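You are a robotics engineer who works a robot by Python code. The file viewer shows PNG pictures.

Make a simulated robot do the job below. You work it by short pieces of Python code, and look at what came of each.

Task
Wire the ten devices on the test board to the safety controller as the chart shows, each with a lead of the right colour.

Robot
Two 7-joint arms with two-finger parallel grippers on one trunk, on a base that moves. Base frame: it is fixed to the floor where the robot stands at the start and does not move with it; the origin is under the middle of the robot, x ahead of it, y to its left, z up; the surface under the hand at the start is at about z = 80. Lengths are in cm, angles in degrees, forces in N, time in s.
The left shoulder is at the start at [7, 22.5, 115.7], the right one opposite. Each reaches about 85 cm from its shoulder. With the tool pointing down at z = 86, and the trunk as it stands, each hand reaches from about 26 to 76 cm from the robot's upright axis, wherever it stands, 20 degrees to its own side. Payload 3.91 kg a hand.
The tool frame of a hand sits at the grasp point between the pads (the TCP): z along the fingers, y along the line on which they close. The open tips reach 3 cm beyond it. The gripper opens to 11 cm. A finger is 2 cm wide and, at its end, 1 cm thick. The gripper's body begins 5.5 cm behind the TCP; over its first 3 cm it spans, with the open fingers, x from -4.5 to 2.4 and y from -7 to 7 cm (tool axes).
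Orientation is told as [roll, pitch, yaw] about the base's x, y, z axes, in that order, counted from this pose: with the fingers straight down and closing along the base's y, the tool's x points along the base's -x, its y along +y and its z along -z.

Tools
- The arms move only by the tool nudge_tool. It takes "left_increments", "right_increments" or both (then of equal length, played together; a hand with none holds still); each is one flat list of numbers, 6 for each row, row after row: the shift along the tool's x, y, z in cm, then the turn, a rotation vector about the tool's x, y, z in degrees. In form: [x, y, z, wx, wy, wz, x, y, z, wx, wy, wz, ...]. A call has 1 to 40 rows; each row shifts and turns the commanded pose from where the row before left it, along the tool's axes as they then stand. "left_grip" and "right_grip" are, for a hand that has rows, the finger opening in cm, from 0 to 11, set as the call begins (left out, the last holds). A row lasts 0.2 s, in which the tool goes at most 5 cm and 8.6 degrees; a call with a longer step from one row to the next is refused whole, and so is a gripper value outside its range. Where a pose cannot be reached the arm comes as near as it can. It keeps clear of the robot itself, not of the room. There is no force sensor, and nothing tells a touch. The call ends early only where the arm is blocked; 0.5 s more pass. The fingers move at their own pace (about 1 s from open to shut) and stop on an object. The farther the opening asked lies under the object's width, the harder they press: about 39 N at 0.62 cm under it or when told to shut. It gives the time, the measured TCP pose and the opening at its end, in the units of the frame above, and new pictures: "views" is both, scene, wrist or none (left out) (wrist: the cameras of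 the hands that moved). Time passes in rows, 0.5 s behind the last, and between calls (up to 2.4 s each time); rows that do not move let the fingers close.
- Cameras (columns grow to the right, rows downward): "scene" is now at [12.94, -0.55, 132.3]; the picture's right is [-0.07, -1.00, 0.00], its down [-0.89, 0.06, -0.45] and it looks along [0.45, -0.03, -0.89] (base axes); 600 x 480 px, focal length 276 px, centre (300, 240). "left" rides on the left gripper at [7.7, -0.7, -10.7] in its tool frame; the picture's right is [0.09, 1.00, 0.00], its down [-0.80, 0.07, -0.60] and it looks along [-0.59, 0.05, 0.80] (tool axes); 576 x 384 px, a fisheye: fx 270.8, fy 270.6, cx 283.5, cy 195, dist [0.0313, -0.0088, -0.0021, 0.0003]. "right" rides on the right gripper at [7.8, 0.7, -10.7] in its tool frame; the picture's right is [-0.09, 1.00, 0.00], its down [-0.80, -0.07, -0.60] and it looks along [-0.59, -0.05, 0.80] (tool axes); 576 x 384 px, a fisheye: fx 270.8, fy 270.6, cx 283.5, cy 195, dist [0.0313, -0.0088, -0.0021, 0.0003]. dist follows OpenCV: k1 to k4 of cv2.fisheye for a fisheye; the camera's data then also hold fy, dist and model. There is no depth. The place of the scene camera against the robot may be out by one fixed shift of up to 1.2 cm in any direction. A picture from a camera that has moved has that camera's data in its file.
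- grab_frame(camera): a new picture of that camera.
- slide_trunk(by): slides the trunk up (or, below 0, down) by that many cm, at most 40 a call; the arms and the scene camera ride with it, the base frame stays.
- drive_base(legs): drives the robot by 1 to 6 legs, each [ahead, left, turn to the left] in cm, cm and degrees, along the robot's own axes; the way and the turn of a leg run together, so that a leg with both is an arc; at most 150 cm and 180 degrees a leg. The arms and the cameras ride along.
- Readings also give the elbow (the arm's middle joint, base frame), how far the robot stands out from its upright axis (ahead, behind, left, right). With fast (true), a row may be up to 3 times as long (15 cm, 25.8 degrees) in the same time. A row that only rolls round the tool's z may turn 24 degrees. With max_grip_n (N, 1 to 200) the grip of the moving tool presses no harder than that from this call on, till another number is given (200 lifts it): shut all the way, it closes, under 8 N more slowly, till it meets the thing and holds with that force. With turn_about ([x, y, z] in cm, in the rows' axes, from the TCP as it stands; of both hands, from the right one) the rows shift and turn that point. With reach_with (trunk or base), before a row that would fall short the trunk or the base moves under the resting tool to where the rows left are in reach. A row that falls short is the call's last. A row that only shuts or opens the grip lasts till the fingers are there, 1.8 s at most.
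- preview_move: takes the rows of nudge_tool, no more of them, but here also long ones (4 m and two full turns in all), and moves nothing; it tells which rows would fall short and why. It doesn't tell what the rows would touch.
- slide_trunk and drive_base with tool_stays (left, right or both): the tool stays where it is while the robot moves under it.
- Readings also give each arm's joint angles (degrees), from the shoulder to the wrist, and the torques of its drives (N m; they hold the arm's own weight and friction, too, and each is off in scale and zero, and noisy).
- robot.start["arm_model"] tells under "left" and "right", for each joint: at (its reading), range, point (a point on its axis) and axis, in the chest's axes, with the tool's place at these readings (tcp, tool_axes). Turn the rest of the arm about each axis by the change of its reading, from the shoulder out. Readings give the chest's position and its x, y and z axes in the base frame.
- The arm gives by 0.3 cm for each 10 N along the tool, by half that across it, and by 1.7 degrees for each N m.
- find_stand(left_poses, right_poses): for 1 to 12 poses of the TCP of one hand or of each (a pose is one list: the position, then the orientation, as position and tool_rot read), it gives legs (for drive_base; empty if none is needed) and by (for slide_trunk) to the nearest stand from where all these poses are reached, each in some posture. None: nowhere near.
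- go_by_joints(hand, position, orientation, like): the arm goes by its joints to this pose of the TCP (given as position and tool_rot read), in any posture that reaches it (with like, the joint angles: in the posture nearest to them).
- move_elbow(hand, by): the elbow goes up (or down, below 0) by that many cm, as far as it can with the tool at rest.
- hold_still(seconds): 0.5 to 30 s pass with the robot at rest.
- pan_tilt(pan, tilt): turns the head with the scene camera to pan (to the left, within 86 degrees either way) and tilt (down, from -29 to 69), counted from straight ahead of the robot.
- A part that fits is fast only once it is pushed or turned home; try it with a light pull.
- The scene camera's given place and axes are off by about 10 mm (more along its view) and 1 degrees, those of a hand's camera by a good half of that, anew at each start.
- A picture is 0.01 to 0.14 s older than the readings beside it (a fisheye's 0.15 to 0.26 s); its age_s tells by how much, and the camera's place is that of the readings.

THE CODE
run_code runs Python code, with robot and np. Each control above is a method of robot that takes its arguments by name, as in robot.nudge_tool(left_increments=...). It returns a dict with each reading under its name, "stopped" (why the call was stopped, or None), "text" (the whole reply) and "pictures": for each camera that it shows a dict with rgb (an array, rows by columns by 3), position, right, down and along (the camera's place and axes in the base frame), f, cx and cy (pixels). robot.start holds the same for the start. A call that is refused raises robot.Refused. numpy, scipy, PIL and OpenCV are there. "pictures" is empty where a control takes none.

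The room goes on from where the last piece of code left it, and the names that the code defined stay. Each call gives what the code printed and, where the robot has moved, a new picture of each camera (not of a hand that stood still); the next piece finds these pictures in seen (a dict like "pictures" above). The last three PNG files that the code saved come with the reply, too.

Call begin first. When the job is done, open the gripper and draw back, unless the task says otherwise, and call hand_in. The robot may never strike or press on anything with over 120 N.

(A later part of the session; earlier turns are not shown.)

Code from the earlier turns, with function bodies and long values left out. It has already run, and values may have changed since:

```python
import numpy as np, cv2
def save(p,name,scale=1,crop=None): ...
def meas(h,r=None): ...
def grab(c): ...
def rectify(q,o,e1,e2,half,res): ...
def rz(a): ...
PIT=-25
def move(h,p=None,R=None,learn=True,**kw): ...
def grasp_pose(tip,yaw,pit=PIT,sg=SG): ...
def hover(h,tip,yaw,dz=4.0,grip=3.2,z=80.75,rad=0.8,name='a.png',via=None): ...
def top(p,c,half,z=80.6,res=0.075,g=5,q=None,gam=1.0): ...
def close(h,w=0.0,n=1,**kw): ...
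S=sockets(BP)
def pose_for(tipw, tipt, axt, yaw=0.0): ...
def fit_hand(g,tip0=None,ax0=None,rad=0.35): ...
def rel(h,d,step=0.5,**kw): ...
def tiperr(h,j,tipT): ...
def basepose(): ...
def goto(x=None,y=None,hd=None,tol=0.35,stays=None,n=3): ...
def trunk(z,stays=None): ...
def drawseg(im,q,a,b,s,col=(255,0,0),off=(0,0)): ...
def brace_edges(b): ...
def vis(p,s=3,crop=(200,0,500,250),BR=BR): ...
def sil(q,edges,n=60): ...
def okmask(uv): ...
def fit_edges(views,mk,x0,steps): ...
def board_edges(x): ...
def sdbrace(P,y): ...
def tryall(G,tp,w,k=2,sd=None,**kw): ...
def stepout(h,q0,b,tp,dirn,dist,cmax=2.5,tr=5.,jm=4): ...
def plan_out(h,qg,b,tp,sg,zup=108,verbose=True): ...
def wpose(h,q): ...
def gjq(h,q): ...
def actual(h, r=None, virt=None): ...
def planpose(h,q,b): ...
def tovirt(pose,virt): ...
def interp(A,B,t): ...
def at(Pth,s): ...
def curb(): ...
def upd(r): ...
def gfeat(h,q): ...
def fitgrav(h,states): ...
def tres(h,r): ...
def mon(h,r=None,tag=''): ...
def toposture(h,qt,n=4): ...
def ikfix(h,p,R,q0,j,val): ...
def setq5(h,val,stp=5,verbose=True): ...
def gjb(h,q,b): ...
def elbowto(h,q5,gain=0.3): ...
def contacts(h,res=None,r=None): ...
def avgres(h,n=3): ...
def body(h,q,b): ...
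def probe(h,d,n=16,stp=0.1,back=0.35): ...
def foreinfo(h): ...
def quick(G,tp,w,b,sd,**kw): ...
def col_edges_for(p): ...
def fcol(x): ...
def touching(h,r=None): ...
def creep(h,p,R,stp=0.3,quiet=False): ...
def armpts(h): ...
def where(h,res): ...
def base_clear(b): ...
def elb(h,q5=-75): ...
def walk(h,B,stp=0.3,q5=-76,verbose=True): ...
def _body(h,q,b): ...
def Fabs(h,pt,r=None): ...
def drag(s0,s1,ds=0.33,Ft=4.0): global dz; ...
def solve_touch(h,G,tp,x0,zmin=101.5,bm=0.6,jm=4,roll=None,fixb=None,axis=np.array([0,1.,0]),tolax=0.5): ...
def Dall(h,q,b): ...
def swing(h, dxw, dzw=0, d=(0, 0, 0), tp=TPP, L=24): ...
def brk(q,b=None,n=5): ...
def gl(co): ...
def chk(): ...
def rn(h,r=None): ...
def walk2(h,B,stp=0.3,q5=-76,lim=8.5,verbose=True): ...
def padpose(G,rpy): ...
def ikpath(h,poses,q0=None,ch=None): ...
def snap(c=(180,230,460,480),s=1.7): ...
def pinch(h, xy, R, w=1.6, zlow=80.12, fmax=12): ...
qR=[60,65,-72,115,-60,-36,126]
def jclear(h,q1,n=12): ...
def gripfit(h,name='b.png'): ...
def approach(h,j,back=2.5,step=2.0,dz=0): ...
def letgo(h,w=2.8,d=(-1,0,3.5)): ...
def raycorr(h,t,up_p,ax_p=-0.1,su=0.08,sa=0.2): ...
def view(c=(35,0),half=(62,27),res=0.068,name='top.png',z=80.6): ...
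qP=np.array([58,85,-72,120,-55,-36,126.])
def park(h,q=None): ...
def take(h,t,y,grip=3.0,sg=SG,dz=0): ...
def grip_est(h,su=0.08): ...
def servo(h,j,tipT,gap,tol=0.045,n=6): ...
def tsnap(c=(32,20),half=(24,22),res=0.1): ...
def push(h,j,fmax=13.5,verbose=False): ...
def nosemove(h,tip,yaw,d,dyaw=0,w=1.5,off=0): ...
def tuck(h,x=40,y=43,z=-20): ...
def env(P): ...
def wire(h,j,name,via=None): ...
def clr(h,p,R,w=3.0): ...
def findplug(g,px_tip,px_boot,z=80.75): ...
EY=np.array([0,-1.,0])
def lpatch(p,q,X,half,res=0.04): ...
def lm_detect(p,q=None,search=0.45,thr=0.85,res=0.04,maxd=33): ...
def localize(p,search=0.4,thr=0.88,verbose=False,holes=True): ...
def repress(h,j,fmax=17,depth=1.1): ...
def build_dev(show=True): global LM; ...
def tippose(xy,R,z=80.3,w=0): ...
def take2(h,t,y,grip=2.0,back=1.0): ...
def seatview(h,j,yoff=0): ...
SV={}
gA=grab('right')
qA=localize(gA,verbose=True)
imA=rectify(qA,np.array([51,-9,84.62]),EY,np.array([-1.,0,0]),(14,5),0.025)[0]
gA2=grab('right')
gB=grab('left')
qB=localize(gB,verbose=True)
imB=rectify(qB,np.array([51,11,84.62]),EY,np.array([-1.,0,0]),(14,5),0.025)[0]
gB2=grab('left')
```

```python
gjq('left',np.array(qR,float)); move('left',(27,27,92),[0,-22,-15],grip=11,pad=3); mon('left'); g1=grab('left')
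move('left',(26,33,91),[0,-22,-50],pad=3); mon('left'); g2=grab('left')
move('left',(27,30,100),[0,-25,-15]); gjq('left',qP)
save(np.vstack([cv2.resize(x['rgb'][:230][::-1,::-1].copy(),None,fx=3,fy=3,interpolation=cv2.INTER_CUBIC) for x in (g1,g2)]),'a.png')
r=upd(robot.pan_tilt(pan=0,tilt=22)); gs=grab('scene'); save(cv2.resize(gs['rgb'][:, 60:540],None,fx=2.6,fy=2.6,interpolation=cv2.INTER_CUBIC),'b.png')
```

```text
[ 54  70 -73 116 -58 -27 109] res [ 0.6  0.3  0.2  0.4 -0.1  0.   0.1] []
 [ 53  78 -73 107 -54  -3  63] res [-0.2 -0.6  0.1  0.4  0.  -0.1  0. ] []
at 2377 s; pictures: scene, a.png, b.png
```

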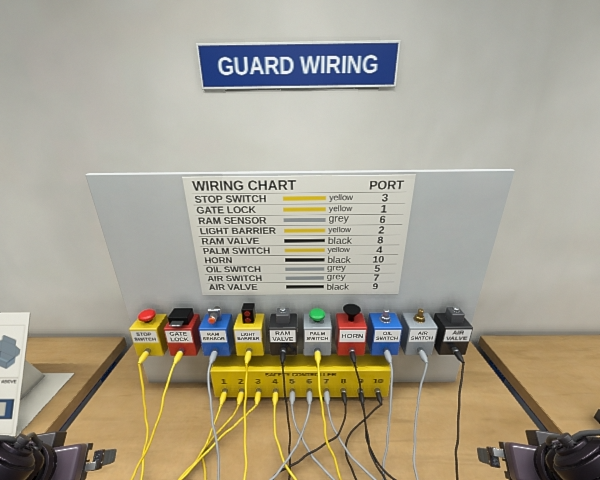

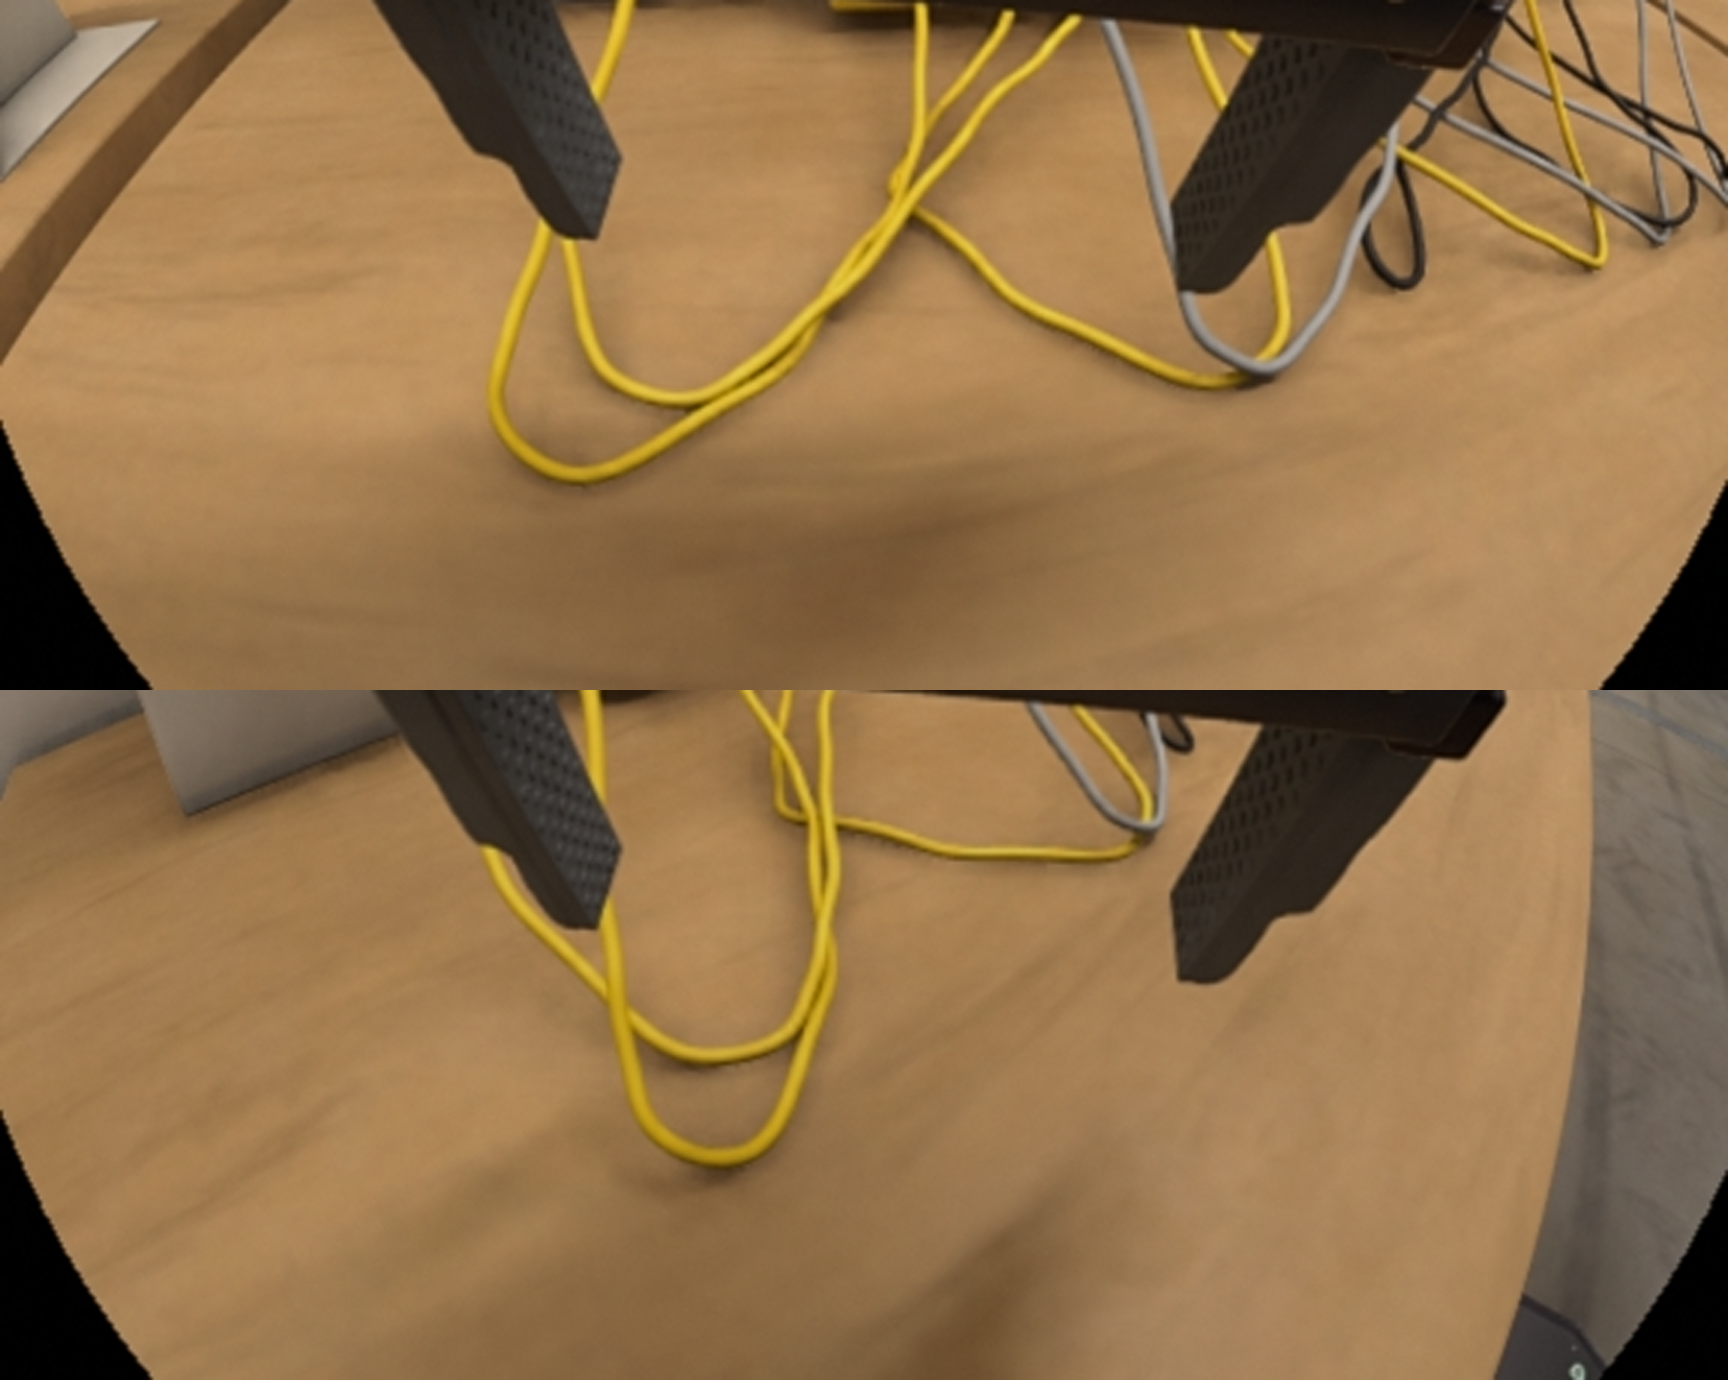

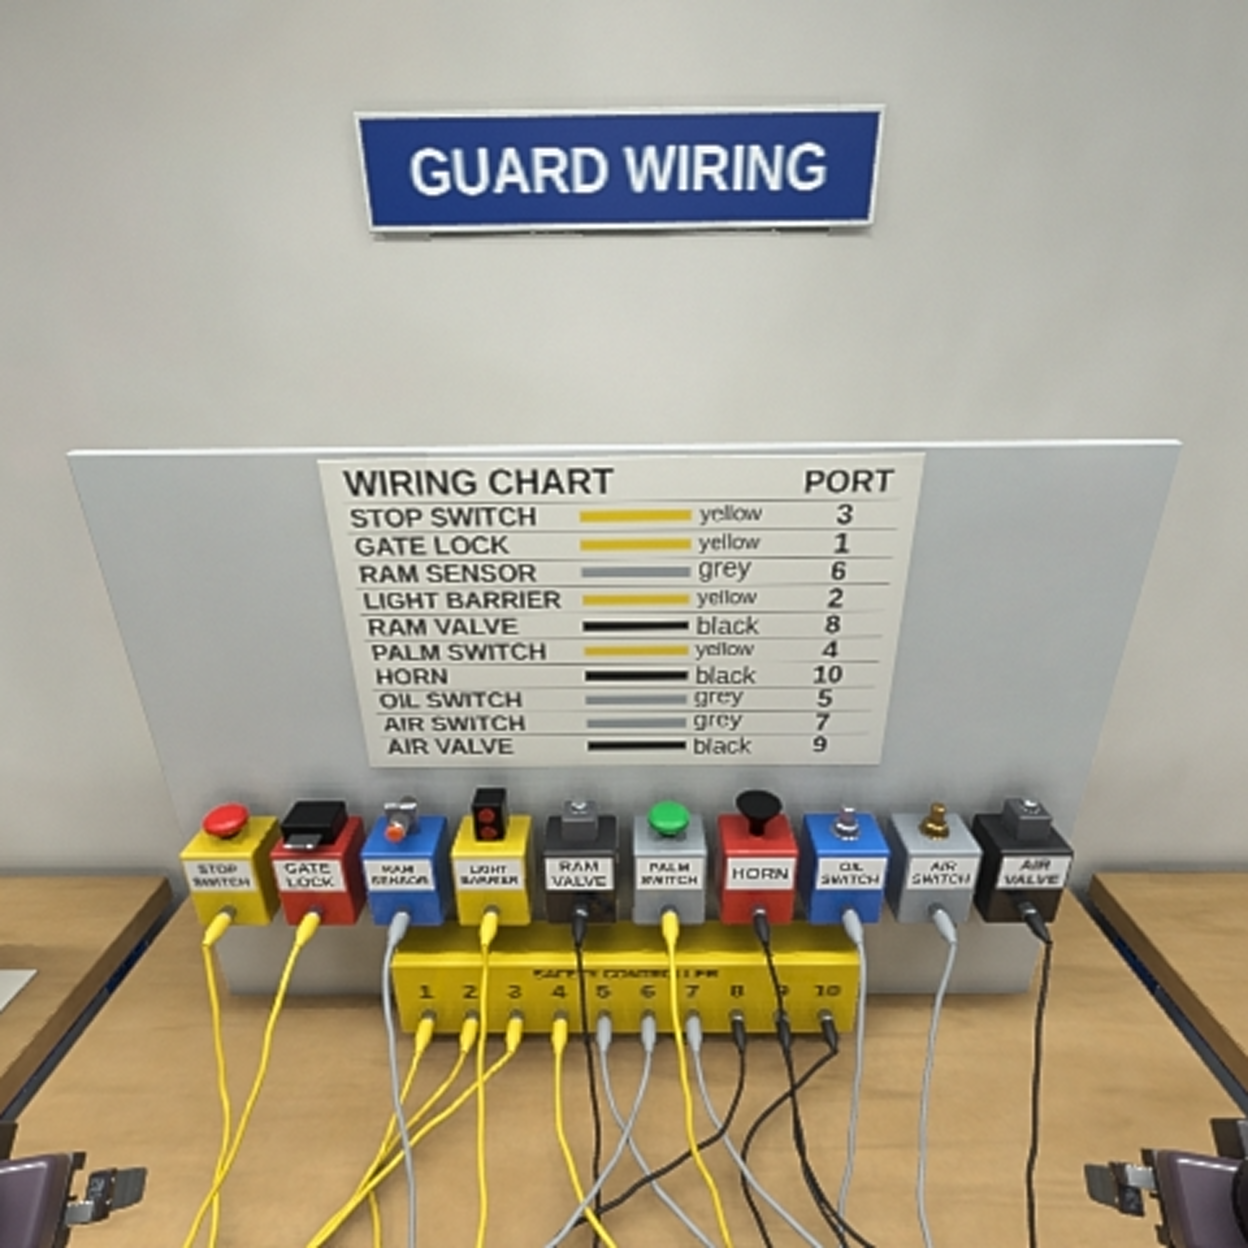

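```python
r=upd(robot.pan_tilt(pan=0,tilt=40)); goto(-36,1,0); r=upd(robot.hold_still(seconds=5))
print(meas('left')[0],meas('right')[0],r['left_width'],r['right_width'])
gs=grab('scene'); save(cv2.resize(gs['rgb'][60:400],None,fx=3,fy=3,interpolation=cv2.INTER_CUBIC),'a.png')
```

```text
base [-36.12   1.01   0.5 ]
[10.84 40.28 98.54] [ 11.32 -37.28  98.56] 10.95 10.97
at 2385 s; pictures: scene, right, left, a.png
```

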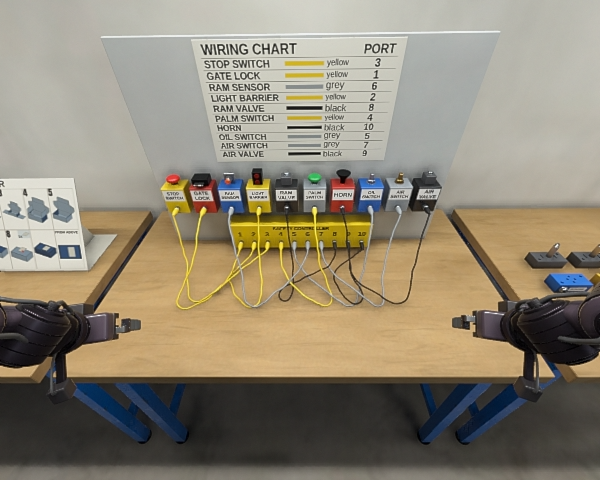

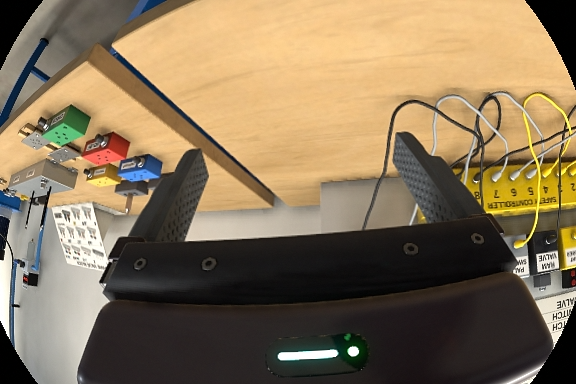

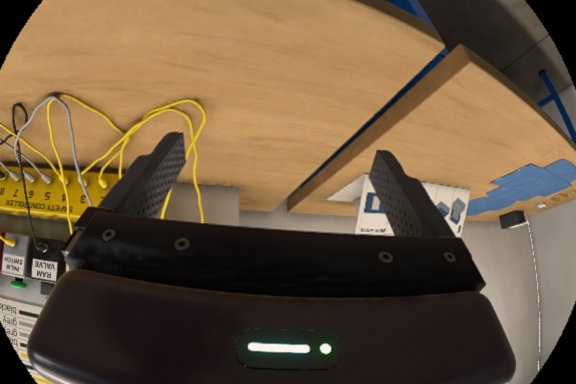

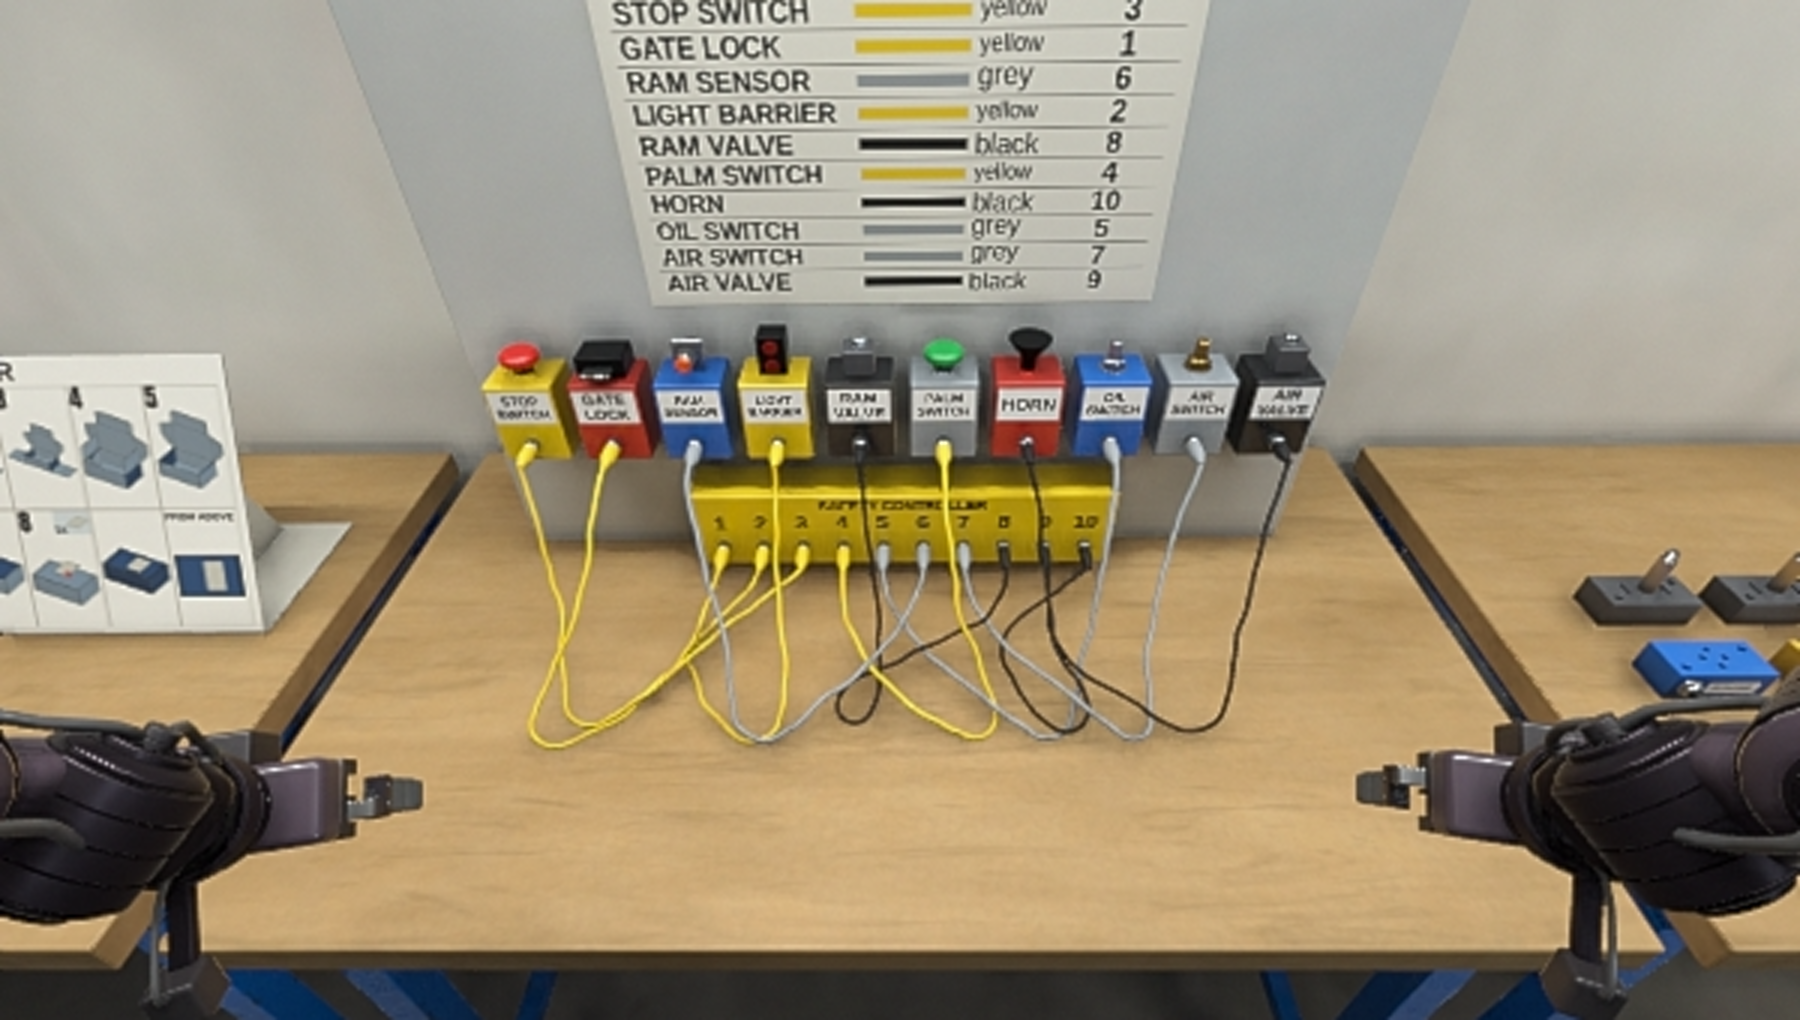

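Request:
hand_in()

```text
Handed in.
```

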